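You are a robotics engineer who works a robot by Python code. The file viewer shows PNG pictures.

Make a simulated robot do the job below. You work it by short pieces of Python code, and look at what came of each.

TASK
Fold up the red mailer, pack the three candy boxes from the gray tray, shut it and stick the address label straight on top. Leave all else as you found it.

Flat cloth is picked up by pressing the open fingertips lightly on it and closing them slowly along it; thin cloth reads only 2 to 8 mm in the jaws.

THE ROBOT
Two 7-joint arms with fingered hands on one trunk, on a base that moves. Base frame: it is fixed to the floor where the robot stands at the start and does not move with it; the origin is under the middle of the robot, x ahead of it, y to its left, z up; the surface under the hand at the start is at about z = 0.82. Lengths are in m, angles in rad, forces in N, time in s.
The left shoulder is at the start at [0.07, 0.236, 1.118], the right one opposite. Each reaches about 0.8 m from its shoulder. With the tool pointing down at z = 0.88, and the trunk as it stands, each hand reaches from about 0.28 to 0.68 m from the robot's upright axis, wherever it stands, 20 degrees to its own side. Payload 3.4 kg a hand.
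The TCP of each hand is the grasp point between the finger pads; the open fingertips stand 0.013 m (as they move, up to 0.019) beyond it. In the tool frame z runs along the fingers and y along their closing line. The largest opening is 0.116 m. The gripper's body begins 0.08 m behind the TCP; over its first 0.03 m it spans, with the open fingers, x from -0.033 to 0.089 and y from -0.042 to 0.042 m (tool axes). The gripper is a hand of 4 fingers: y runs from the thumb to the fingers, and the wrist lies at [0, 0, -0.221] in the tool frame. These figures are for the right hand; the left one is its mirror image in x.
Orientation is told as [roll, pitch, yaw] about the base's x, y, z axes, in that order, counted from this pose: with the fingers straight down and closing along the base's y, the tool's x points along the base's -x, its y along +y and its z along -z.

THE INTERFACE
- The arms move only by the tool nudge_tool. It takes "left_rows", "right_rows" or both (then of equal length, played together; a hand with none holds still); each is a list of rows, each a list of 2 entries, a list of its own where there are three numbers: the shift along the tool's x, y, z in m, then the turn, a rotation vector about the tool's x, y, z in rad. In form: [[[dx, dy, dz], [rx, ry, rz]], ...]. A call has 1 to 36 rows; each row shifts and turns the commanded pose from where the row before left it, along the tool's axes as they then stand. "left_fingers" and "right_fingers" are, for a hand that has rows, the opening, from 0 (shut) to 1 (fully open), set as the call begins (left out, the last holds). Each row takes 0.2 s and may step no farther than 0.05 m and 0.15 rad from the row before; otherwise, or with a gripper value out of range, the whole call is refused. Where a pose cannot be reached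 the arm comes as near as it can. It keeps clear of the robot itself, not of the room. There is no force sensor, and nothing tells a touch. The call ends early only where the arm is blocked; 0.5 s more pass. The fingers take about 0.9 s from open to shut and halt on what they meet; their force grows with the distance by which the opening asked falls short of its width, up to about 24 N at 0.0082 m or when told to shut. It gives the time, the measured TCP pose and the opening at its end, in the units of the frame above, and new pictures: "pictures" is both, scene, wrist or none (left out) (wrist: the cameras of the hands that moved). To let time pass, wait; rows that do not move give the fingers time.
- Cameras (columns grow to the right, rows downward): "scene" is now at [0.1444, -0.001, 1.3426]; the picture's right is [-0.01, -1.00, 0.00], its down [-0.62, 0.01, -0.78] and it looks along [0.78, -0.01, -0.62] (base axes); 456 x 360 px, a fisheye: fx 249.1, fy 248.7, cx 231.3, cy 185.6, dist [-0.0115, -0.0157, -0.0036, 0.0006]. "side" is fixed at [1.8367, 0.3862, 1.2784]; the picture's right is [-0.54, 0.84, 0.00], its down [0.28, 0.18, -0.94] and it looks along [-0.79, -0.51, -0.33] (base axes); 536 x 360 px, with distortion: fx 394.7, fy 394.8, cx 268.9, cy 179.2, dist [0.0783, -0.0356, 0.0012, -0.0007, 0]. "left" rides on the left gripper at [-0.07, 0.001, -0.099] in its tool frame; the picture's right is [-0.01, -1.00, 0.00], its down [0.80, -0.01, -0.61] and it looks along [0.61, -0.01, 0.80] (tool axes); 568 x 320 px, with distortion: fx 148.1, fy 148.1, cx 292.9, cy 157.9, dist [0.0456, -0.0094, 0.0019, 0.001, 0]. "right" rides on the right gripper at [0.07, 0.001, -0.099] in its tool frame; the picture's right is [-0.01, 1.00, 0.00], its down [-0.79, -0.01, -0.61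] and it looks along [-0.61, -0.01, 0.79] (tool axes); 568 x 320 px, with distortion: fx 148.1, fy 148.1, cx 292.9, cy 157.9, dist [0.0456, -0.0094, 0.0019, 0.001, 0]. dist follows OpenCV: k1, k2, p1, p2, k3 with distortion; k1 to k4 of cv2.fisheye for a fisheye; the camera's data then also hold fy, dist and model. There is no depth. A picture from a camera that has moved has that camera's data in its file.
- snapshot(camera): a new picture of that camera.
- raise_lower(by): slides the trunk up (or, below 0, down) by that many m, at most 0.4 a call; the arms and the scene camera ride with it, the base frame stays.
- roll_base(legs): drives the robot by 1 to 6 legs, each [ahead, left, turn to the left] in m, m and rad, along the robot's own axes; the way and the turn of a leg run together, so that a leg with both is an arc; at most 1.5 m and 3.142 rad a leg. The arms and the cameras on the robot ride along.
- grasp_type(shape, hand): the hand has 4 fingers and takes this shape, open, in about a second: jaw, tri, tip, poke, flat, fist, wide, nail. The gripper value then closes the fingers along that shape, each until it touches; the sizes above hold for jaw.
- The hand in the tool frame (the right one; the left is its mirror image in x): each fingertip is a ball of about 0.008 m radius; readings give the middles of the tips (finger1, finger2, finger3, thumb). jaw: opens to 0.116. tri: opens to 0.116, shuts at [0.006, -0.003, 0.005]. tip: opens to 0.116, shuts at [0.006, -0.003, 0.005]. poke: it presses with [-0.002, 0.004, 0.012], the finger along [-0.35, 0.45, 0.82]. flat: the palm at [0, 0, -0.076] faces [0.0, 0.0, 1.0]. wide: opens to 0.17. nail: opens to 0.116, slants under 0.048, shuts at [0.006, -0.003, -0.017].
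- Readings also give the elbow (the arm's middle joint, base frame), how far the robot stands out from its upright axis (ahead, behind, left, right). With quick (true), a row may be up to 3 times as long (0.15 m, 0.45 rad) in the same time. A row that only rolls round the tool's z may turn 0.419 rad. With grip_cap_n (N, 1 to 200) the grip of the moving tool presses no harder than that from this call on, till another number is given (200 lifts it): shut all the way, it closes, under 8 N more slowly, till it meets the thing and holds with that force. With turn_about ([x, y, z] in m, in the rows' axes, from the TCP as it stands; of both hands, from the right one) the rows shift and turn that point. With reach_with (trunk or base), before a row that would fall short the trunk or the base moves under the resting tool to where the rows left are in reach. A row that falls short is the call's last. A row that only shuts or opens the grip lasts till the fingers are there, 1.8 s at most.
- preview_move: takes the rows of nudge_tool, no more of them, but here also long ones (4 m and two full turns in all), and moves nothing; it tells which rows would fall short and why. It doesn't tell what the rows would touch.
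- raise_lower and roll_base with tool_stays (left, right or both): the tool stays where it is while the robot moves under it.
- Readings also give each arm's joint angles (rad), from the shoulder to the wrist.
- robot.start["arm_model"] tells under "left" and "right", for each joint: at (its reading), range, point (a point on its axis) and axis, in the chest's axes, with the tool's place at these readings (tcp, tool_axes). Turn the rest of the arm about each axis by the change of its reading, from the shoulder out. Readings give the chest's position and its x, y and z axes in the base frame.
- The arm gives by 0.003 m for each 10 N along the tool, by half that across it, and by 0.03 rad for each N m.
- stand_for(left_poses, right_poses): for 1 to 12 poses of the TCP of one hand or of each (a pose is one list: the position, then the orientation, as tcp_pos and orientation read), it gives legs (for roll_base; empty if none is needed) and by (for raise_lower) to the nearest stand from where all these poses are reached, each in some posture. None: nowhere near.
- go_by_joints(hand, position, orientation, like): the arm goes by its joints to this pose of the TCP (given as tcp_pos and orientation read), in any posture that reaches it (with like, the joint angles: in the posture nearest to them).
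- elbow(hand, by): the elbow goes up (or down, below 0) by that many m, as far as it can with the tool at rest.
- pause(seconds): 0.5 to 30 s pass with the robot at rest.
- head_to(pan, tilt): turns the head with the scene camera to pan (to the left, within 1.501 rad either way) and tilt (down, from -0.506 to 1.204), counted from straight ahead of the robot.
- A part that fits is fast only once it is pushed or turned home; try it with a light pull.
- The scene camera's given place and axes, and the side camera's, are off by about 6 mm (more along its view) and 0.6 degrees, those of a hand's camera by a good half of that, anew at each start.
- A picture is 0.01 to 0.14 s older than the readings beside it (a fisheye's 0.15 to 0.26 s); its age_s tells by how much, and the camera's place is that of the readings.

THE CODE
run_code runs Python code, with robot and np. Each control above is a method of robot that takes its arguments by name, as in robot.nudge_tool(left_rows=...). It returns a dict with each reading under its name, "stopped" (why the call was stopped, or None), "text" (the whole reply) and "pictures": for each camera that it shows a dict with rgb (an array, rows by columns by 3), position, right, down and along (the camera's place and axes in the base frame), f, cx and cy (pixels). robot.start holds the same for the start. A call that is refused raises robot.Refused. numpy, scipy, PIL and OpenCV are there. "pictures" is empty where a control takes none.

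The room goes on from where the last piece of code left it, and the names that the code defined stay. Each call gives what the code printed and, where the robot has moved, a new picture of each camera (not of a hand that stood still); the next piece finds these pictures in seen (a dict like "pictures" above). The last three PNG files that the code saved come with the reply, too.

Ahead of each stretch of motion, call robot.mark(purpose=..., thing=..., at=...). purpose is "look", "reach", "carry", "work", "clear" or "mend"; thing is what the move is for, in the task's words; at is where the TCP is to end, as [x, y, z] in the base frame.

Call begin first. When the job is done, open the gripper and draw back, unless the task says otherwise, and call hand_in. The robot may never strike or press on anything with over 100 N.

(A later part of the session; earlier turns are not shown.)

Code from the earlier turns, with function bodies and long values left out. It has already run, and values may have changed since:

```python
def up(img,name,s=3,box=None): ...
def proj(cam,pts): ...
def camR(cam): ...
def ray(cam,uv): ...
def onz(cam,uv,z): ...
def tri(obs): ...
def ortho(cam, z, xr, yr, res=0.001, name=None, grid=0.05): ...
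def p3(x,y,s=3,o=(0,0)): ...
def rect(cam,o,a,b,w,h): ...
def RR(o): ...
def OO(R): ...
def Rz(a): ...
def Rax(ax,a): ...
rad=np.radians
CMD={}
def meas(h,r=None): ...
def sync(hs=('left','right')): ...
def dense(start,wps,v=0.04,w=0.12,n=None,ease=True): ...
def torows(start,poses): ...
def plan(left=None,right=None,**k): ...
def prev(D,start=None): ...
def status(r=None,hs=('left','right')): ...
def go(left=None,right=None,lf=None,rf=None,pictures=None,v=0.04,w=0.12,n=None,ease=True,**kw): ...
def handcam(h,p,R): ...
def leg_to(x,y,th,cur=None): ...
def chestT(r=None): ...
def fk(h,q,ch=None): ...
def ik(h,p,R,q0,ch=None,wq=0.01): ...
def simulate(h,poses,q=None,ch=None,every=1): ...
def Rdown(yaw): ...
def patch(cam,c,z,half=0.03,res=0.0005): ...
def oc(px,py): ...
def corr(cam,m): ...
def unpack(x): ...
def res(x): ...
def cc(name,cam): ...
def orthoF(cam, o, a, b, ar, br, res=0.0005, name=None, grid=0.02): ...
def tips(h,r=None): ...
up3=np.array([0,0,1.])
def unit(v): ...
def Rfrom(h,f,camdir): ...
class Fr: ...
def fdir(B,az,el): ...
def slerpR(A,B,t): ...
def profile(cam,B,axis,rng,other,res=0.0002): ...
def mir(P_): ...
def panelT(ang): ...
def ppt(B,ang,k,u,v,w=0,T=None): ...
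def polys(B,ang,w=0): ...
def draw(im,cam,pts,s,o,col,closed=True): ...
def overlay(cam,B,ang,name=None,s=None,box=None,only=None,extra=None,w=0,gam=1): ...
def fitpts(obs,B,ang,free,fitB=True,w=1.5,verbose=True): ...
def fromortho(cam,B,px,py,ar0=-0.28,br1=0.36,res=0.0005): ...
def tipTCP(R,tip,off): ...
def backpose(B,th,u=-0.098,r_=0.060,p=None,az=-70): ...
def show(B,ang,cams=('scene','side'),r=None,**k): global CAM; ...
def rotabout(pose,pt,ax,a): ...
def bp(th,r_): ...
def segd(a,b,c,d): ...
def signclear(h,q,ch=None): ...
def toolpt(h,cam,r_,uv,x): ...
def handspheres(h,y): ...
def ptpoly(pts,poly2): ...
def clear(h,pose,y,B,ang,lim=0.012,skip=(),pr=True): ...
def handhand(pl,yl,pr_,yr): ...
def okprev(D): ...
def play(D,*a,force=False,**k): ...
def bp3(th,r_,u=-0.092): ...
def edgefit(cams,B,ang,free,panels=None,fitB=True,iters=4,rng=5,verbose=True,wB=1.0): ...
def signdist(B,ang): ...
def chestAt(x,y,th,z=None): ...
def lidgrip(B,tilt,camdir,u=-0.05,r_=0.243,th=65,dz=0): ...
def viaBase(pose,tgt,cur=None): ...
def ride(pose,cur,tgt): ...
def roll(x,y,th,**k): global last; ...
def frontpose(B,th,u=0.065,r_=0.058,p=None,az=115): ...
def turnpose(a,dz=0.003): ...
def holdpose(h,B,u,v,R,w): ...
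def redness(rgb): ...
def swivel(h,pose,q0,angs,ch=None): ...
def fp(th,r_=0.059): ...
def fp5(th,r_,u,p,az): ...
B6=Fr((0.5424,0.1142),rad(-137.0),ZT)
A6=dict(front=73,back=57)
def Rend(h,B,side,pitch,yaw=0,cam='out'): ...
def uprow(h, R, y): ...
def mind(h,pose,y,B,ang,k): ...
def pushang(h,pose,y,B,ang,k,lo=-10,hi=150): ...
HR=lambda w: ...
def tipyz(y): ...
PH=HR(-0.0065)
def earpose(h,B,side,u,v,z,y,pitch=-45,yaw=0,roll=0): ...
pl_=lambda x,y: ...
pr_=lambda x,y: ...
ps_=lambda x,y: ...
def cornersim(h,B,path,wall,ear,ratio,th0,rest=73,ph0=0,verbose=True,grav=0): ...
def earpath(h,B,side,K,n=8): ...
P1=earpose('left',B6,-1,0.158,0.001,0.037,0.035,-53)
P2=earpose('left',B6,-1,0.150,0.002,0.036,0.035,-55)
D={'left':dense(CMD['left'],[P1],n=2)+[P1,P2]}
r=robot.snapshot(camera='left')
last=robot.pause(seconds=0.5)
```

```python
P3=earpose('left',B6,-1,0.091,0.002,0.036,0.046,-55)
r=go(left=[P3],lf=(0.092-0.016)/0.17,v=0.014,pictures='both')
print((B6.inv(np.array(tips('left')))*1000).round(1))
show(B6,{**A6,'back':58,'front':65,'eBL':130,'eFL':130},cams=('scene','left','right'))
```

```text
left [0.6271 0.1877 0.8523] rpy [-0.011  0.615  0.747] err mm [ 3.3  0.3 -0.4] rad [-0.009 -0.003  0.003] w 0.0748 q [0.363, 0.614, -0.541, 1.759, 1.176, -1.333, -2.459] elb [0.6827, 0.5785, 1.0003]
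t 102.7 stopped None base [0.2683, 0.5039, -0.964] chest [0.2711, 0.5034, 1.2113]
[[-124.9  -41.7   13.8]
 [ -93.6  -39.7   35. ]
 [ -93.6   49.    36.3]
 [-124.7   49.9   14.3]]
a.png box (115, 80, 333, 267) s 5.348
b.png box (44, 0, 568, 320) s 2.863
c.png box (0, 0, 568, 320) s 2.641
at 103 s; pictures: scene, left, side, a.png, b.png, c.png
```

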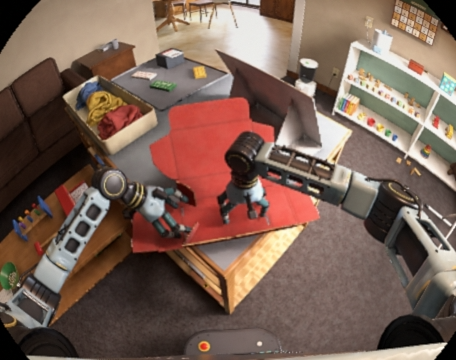

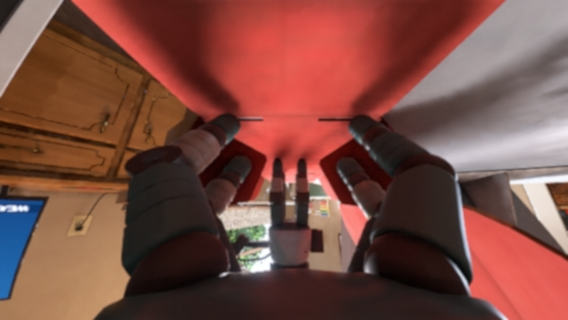

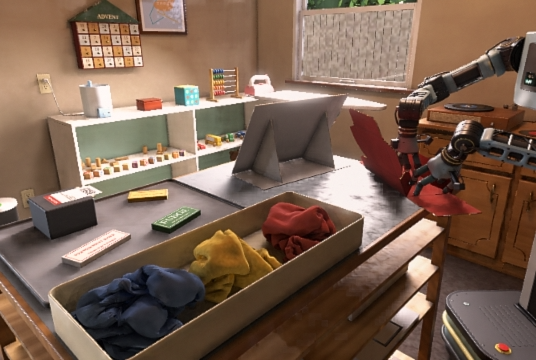

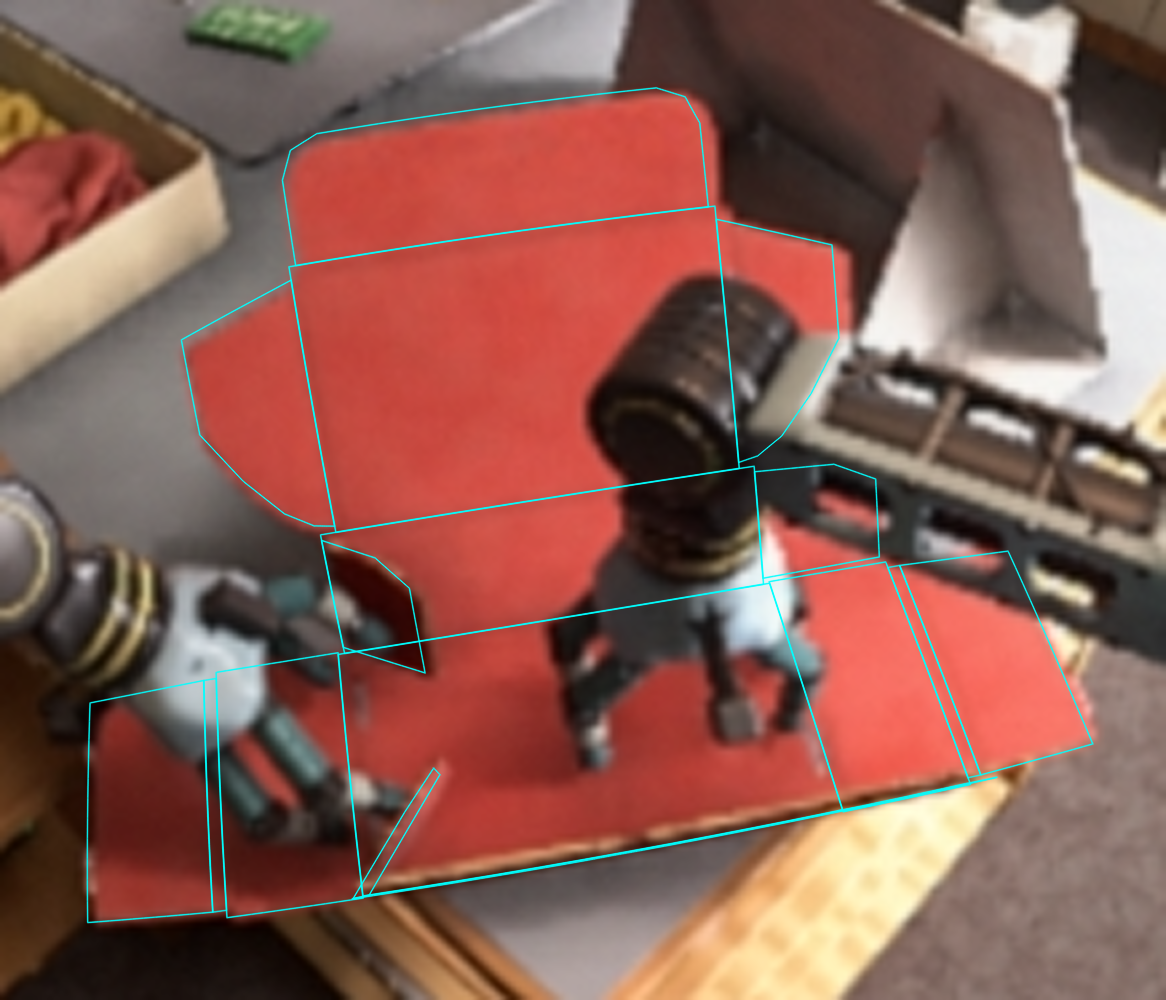

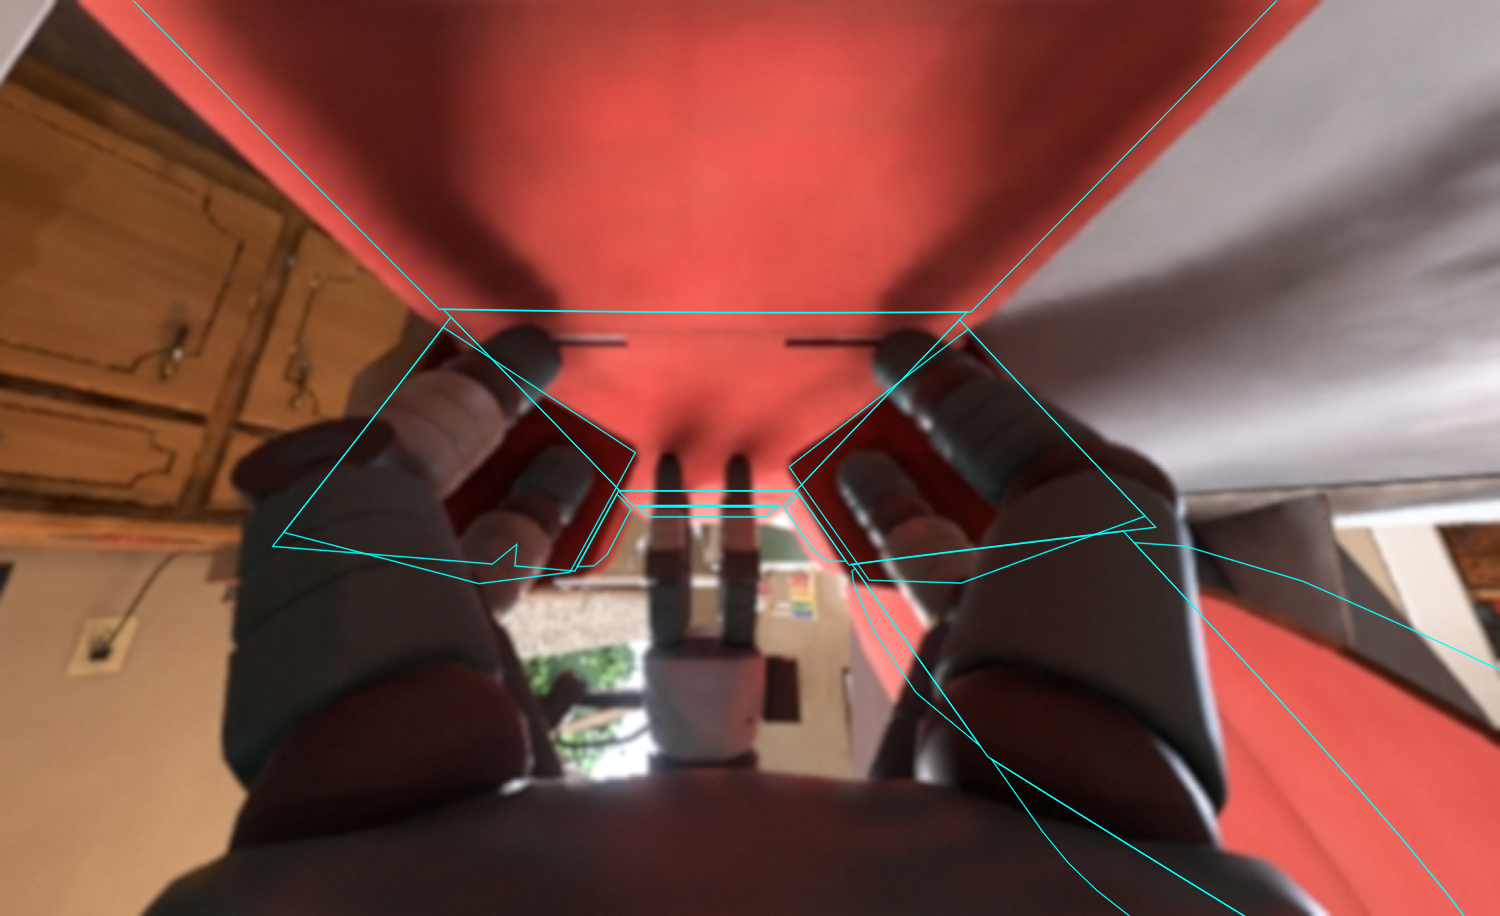

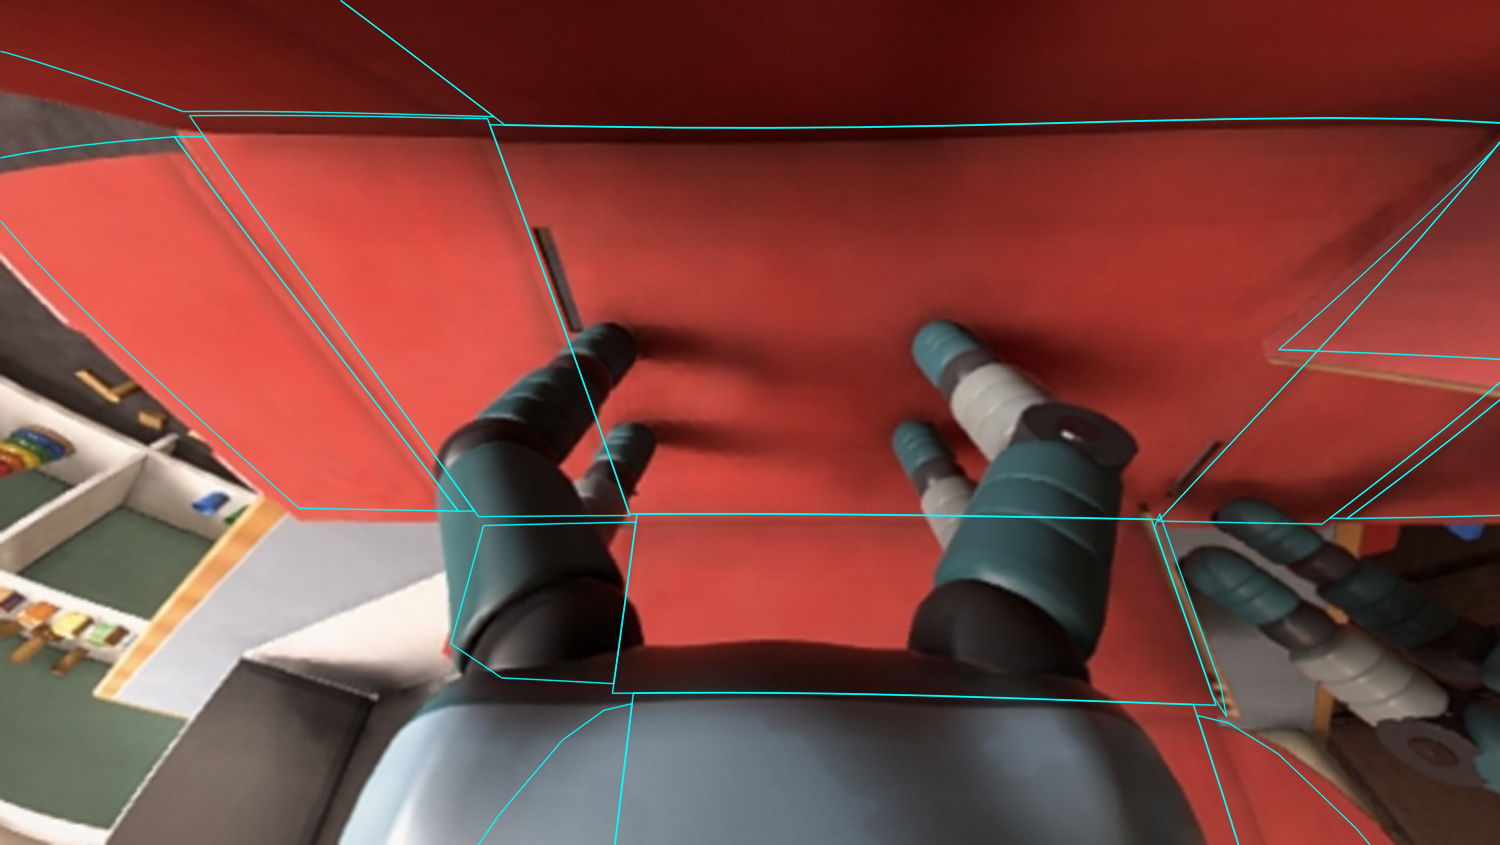

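```python
YR=0.033
def flapang(side,al,ka):
    s='L' if side<0 else 'R'; return {'o'+s:al,'s'+s:ka/2,'i'+s:ka/2}
def flappose(h,B,side,al,ka,r_,pitch,v=-0.004,y=YR,gap=0.0,yaw=0):
    """inboard fingertips on the outside of the inner wall, r_ from its crease"""
    ang=flapang(side,al,ka); k='iL' if side<0 else 'iR'; T=panelT(ang)
    R=Rend(h,B,side,pitch,yaw,'front') if pitch>-89.9 else Rax(B.v*(-side),rad(-pitch-60))@Rend(h,B,side,-60,yaw,'front')
    inb=Rax(B.v*(-side),rad(-pitch))@up3
    sy=np.sign(R[:,1]@inb); off=np.array([0,sy*y,tipyz(y)])
    for n in np.arange(9.5,60,0.5):
        tip=ppt(B,ang,k,side*(194.6+r_*1000),v*1000,-n,T); P=(tip-R@off,R)
        if mind(h,P,y,B,ang,k)[0]>=gap-2e-4: break
    return P
A7=dict(front=73,back=63,eFL=70,eBL=70)
FS=[(0,0,.056,-24,0.005),(12,8,.055,-25,0),(30,20,.054,-29,0),(45,29,.051,-35,0),(58,37,.048,-43,0),(75,48,.046,-60,0),(85,62,.045,-75,0),(90,78,.044,-85,0),(90,92,.044,-90,0)]
WF=[flappose('left',B6,-1,a,k,r_,p,gap=g) for a,k,r_,p,g in FS]
for f,P in zip(FS,WF):
    print(f,(B6.inv(P[0])*1000).round(0),B6.d and np.round([P[1][:,2]@B6.u,P[1][:,2]@B6.v,P[1][2,2]],2))
    clear('left',P,YR,B6,{**A7,'eFL':90,'eBL':90,**flapang(-1,f[0],f[1])},lim=0.012); print('      ',handhand(P,YR,PH,0.05))
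p0,R0=CMD['left']; Rs=WF[0][1]
WT=[(B6.p(-0.165,0.002,0.045),R0),(B6.p(-0.235,0,0.052),slerpR(R0,Rs,0.45)),(B6.p(-0.298,-0.003,0.012),slerpR(R0,Rs,0.85)),(WF[0][0]+B6.d(-0.02,0,0.002),Rs),WF[0]]
DT=dense(CMD['left'],WT,v=0.035,w=0.13)
for P in DT[2:]: clear('left',P,YR,B6,{**A7,'oL':1},lim=0.015)
print(len(DT),okprev({'left':DT}),okprev({'left':DT+dense(DT[-1],WF[1:])}))
```

```text
(0, 0, 0.056, -24, 0.005) [-268.   -4.  -66.] [ 0.91 -0.   -0.41]
   left iL: distb+ 5, distc+ 5
       (0.242, 'tipb+', 'distb+')
(12, 8, 0.055, -25, 0) [-268.   -4.  -12.] [ 0.91 -0.   -0.42]
   left iL: distc+ -0, distb+ -0, tipc+ 8, tipb+ 8
       (0.232, 'tipb+', 'distb+')
(30, 20, 0.054, -29, 0) [-246.   -4.   45.] [ 0.87  0.   -0.48]
   left iL: distb+ 0, distc+ 0, tipb+ 2, tipc+ 2
       (0.207, 'tipb+', 'distb+')
(45, 29, 0.051, -35, 0) [-216.   -4.   75.] [ 0.82  0.   -0.57]
   left iL: tipb+ 0, tipc+ 0, distc+ 2, distb+ 2
       (0.179, 'tipb+', 'distb+')
(58, 37, 0.048, -43, 0) [-188.   -4.   91.] [ 0.73 -0.   -0.68]
   left iL: tipc+ 0, tipb+ 0, distc+ 3, distb+ 3
       (0.152, 'tipc+', 'distc+')
(75, 48, 0.046, -60, 0) [-149.   -4.  102.] [ 0.5   0.   -0.87]
   left iL: tipb+ -0, tipc+ -0, distb+ 4, distc+ 4
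       (0.114, 'tipb+', 'proxb+')
(85, 62, 0.045, -75, 0) [-122.   -4.  101.] [ 0.26 -0.   -0.97]
   left iL: tipc+ 0, tipb+ 0, distb+ 5, distc+ 5
       (0.083, 'tipb+', 'proxb+')
(90, 78, 0.044, -85, 0) [-107.   -4.   92.] [ 0.09 -0.   -1.  ]
   left iL: tipb+ -0, tipc+ 0, distb+ 6, distc+ 6
       (0.062, 'distb+', 'palm')
(90, 92, 0.044, -90, 0) [-103.   -4.   84.] [ 0.  0. -1.]
   left oL: tipb- 12, tipc- 12 | sL: tipb- 12, tipc- 12 | iL: tipc+ 0, tipb+ 0, distb+ 7, distc+ 7
       (0.052, 'distb+', 'palm')
   left eFL: tipb+ 11, distb+ 15
   left 
   left 
   left 
   left iL: tipc- 14
   left iL: tipc- 12, distc- 14
   left iL: tipc- 9, distc- 13
   left iL: tipc- 13
   left 
   left 
   left 
   left 
   left iL: tipb+ 9, distb+ 10, tipc+ 12, distc+ 13
   left 
   left iL: distb+ 7, distc+ 7
17 True True
at 103 s; pictures: scene, side
```

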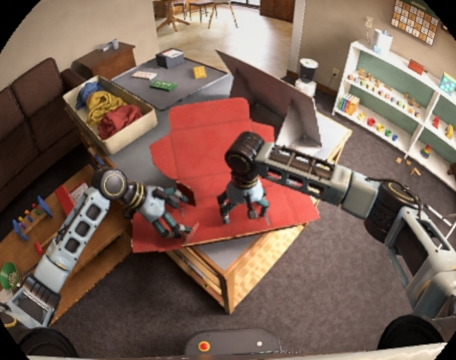

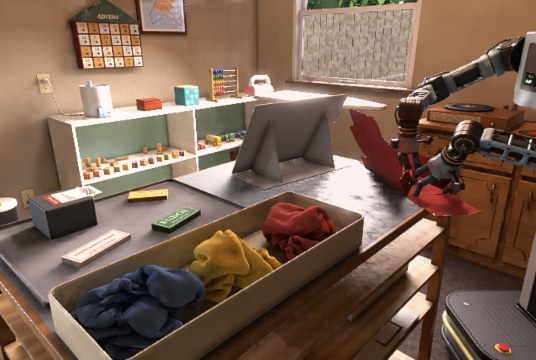

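```python
robot.mark(purpose='reach',thing='red mailer: left side flap',at=list(map(float,WF[0][0])))
r=play({'left':DT},(2*YR-0.016)/0.17,None,pictures='both')
print(last['left_fingertips']); print((B6.inv(np.array(tips('left')))*1000).round(1))
show(B6,A7,cams=('scene','left','right'))
```

```text
left [0.7371 0.2986 0.7567] rpy [1.152 0.005 2.324] err mm [ 1.8 -1.  -0.7] rad [-0.004 -0.003  0.003] w 0.0491 q [0.236, 0.585, -0.194, 0.883, 1.829, -1.487, -2.012] elb [0.6688, 0.5974, 0.99]
t 107.7 stopped None base [0.2683, 0.5039, -0.964] chest [0.271, 0.5035, 1.2112]
[[-0.0191, 0.0324, 0.0044], [0.0187, 0.0328, 0.0046], [0.0195, -0.0327, 0.0049], [-0.0194, -0.0334, 0.0052]]
[[-250.9  -21.3  -39.1]
 [-250.7   16.5  -38.6]
 [-277.    17.6  -98.6]
 [-276.9  -21.3  -99.5]]
a.png box (115, 81, 333, 266) s 5.405
b.png box (57, 0, 239, 257) s 3.891
c.png box (0, 0, 568, 320) s 2.641
at 108 s; pictures: scene, left, side, a.png, b.png, c.png
```

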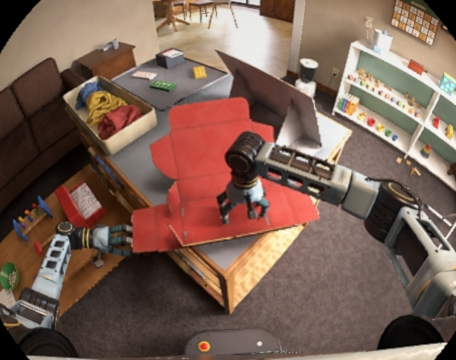

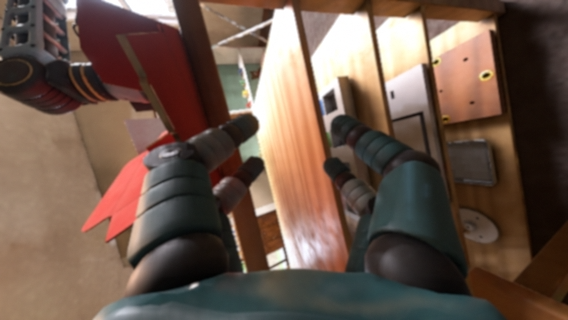

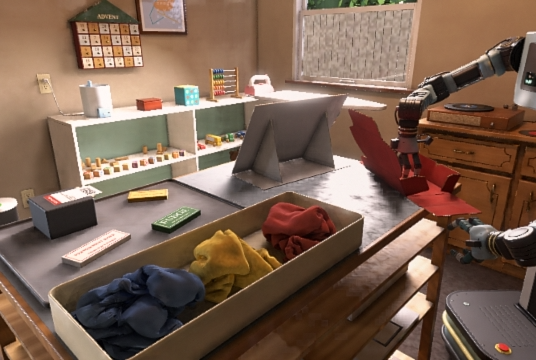

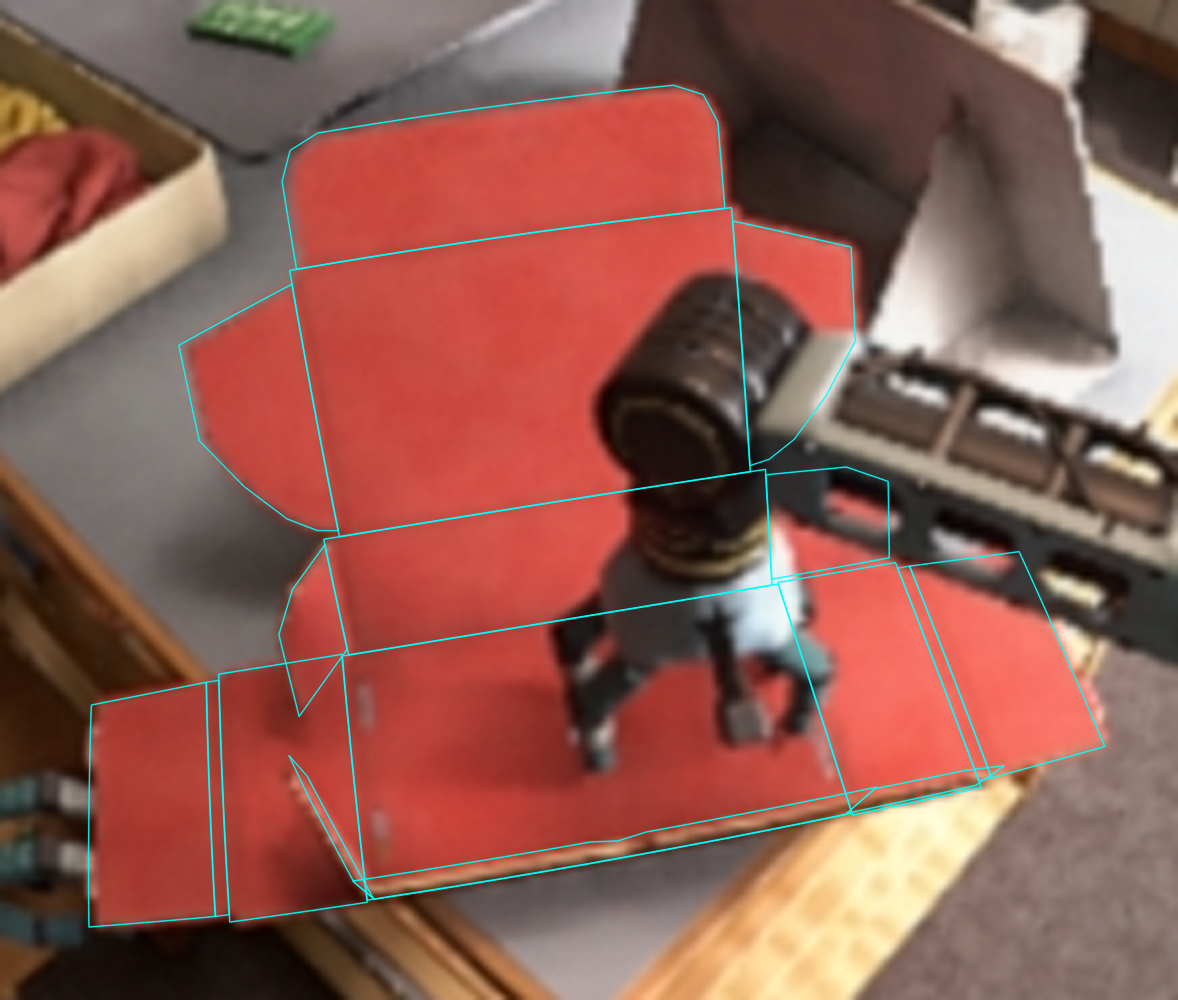

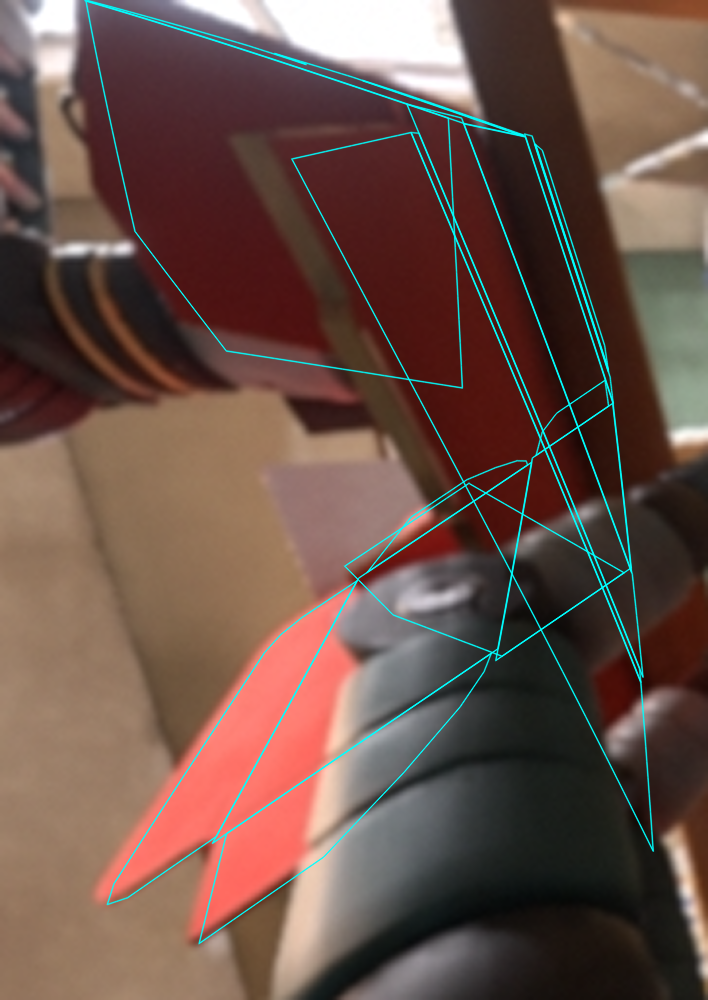

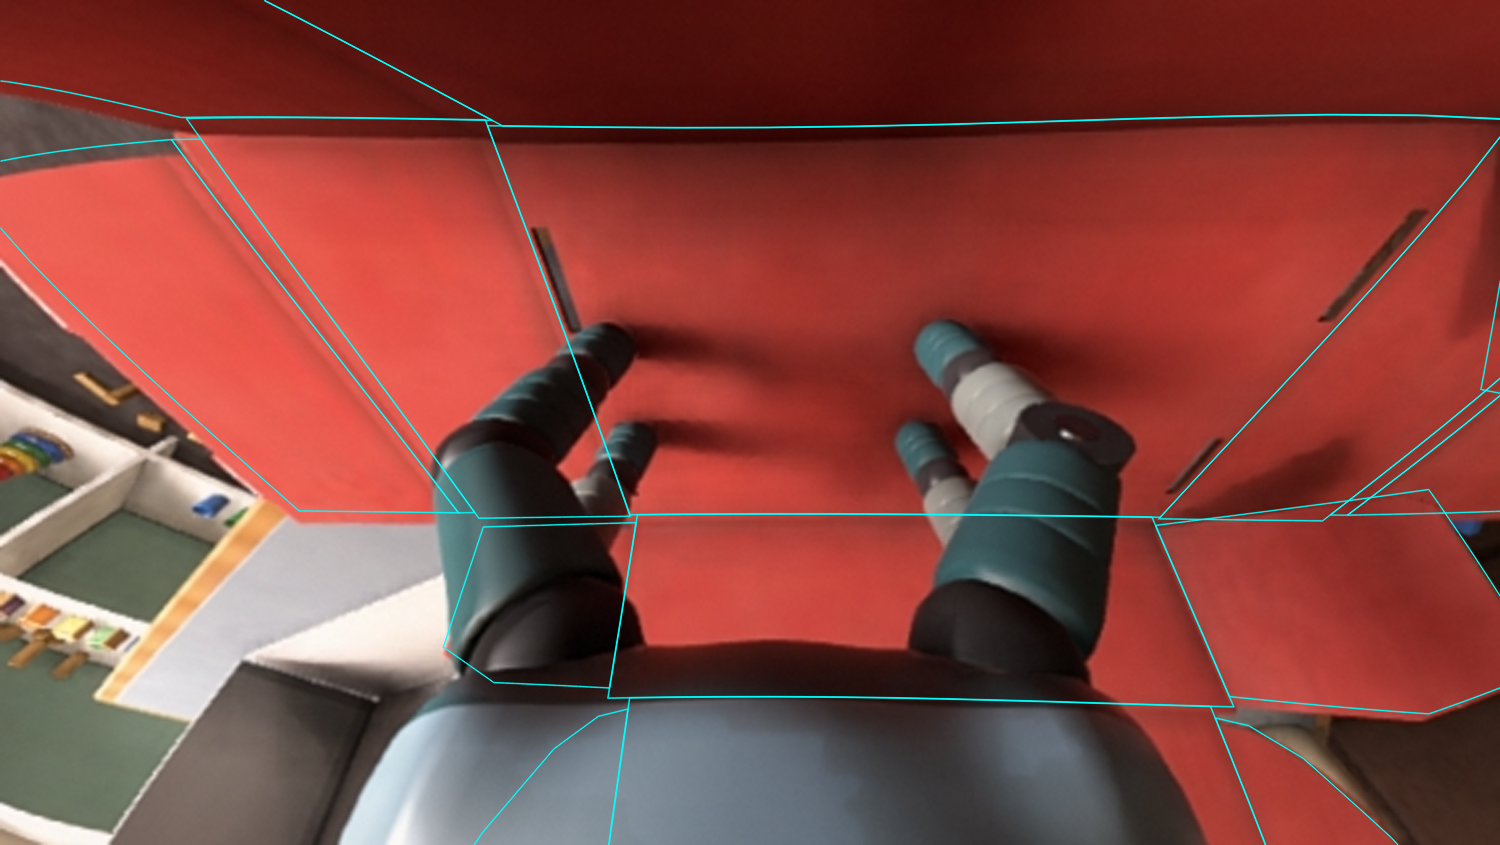

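```python
robot.mark(purpose='work',thing='red mailer: raise and roll the left side wall',at=list(map(float,WF[-1][0])))
r=go(left=WF[1:5],v=0.03,pictures='both')
print((B6.inv(np.array(tips('left')))*1000).round(1))
show(B6,{**A7,**flapang(-1,58,37)},cams=('scene','left','side'))
```

```text
left [0.6782 0.2446 0.9133] rpy [0.819 0.003 2.327] err mm [ 1.3 -0.5 -0.8] rad [-0.001 -0.003  0.006] w 0.0495 q [0.192, 0.862, -0.272, 1.838, 1.602, -1.304, -1.087] elb [0.7045, 0.6462, 1.0309]
t 110.8 stopped None base [0.2683, 0.5039, -0.964] chest [0.2721, 0.5022, 1.2117]
[[-162.8  -21.8  110.4]
 [-162.6   16.   110.7]
 [-207.1   16.7   62.6]
 [-207.2  -22.2   61.8]]
a.png box (132, 81, 334, 262) s 5.525
b.png box (130, 0, 326, 296) s 3.378
c.png box (332, 92, 479, 213) s 8.264
at 111 s; pictures: scene, left, side, a.png, b.png, c.png
```

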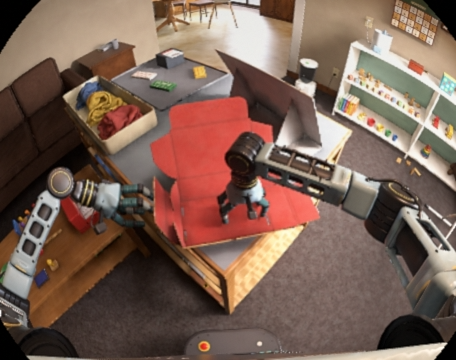

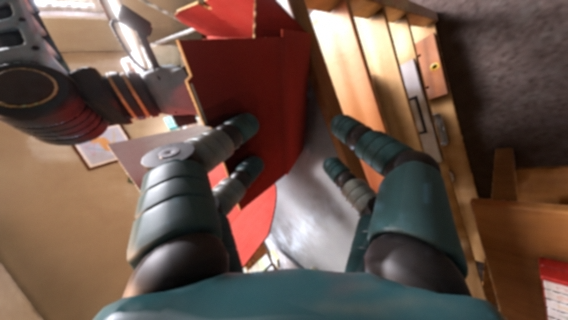

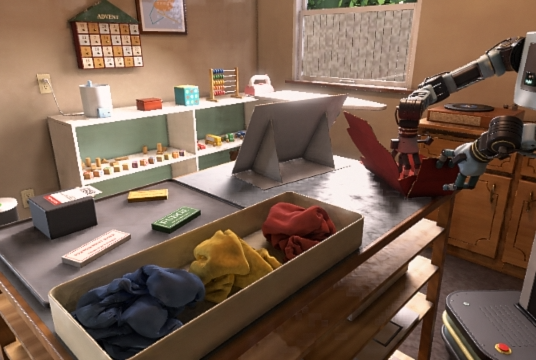

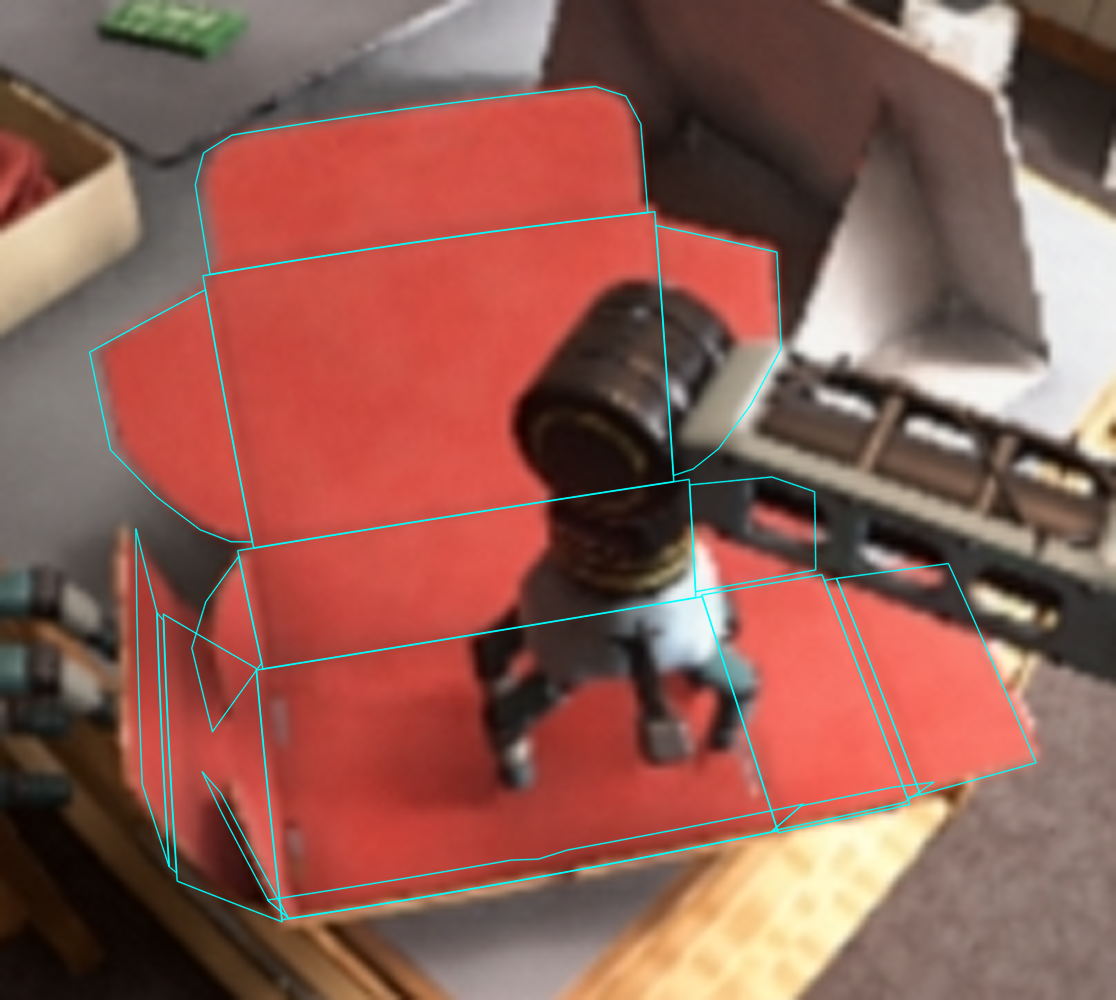

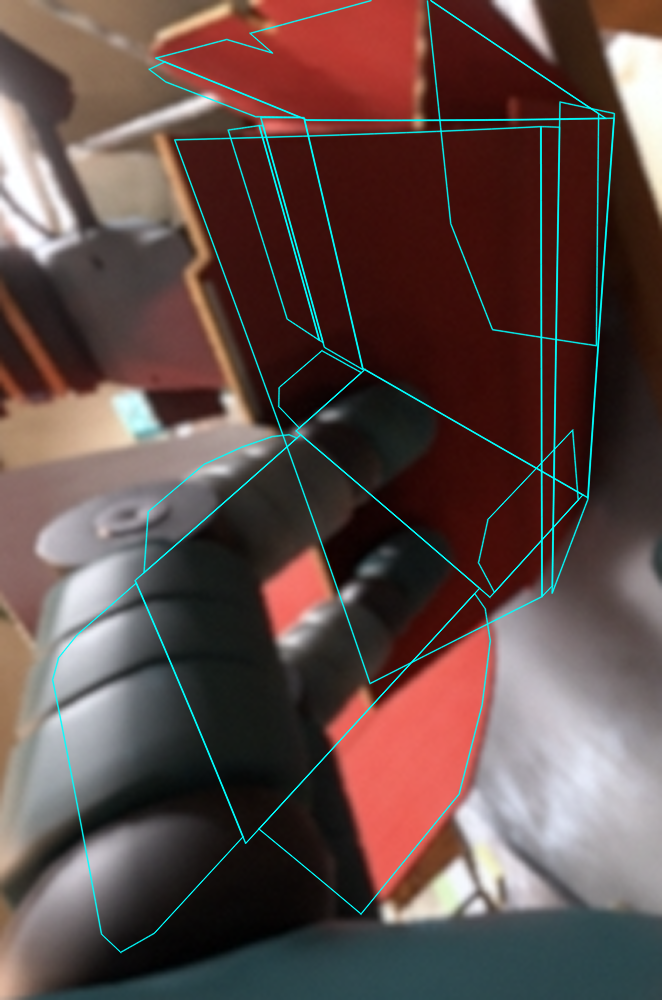

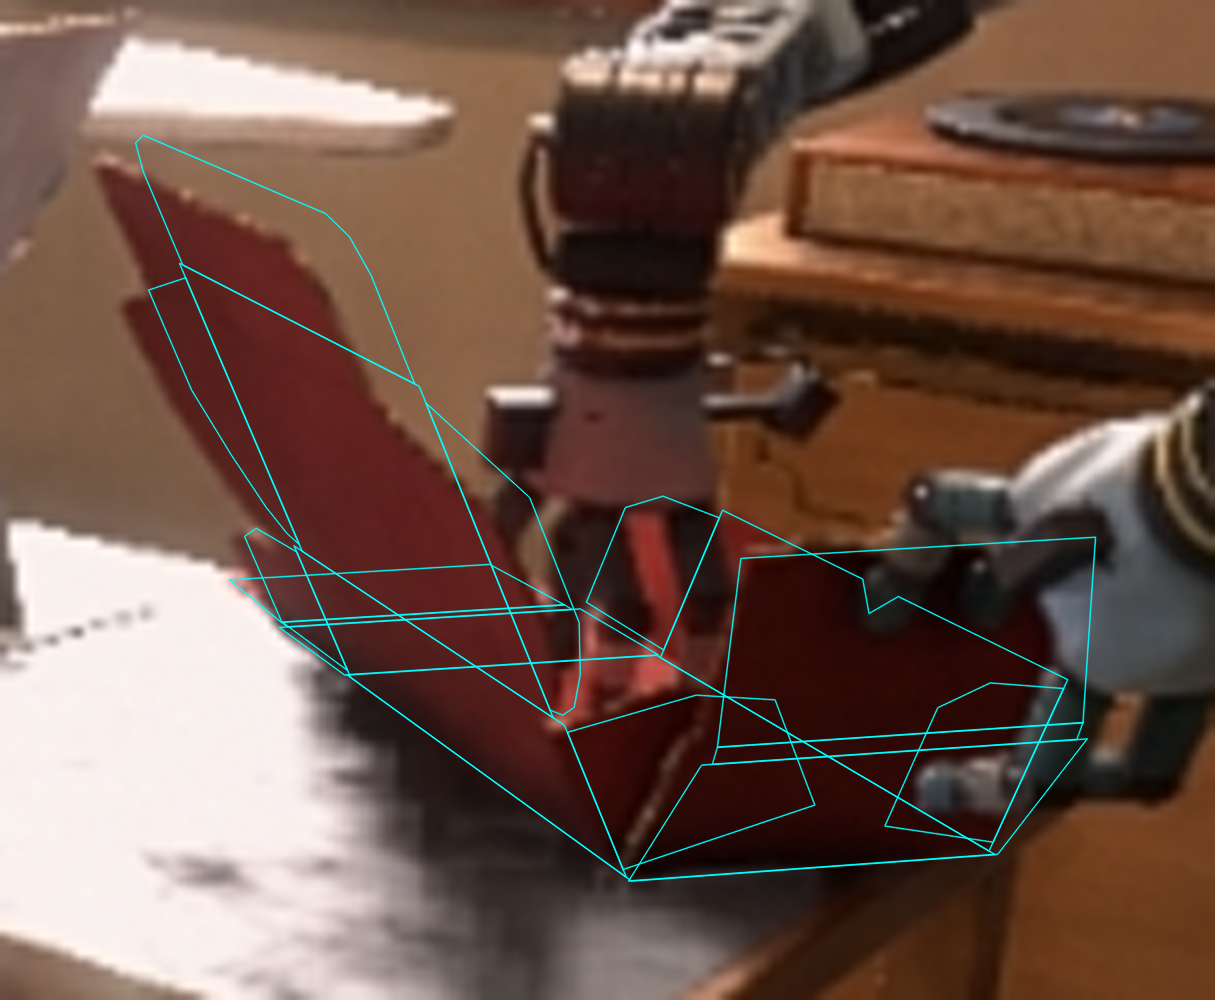

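```python
FS2=[(75,48,.048,-60,0),(85,62,.048,-75,0),(89,76,.048,-85,0)]
WF2=[flappose('left',B6,-1,a,k,r_,p,gap=g) for a,k,r_,p,g in FS2]
r=go(left=WF2,v=0.018,w=0.1,pictures='both')
print((B6.inv(np.array(tips('left')))*1000).round(1))
show(B6,{**A7,'front':80,'back':75,'eFL':95,'eBL':95,**flapang(-1,89,76)},cams=('scene','left','right'))
```

```text
left [0.62   0.1882 0.9194] rpy [0.089 0.005 2.327] err mm [ 3.3 -0.8  0.8] rad [-0.005 -0.002  0.006] w 0.0496 q [0.843, 0.517, -0.915, 1.789, 1.023, -1.812, -0.45] elb [0.7132, 0.4864, 1.0552]
t 113.1 stopped None base [0.2683, 0.5039, -0.962] chest [0.2717, 0.502, 1.2119]
[[ -74.4  -20.1   94.3]
 [ -72.7   18.1   94.7]
 [-139.5   18.2   88.2]
 [-139.9  -20.7   87.7]]
a.png box (130, 85, 333, 262) s 5.65
b.png box (0, 0, 372, 320) s 3.125
c.png box (0, 0, 568, 320) s 2.641
at 113 s; pictures: scene, right, left, side, a.png, b.png, c.png
```

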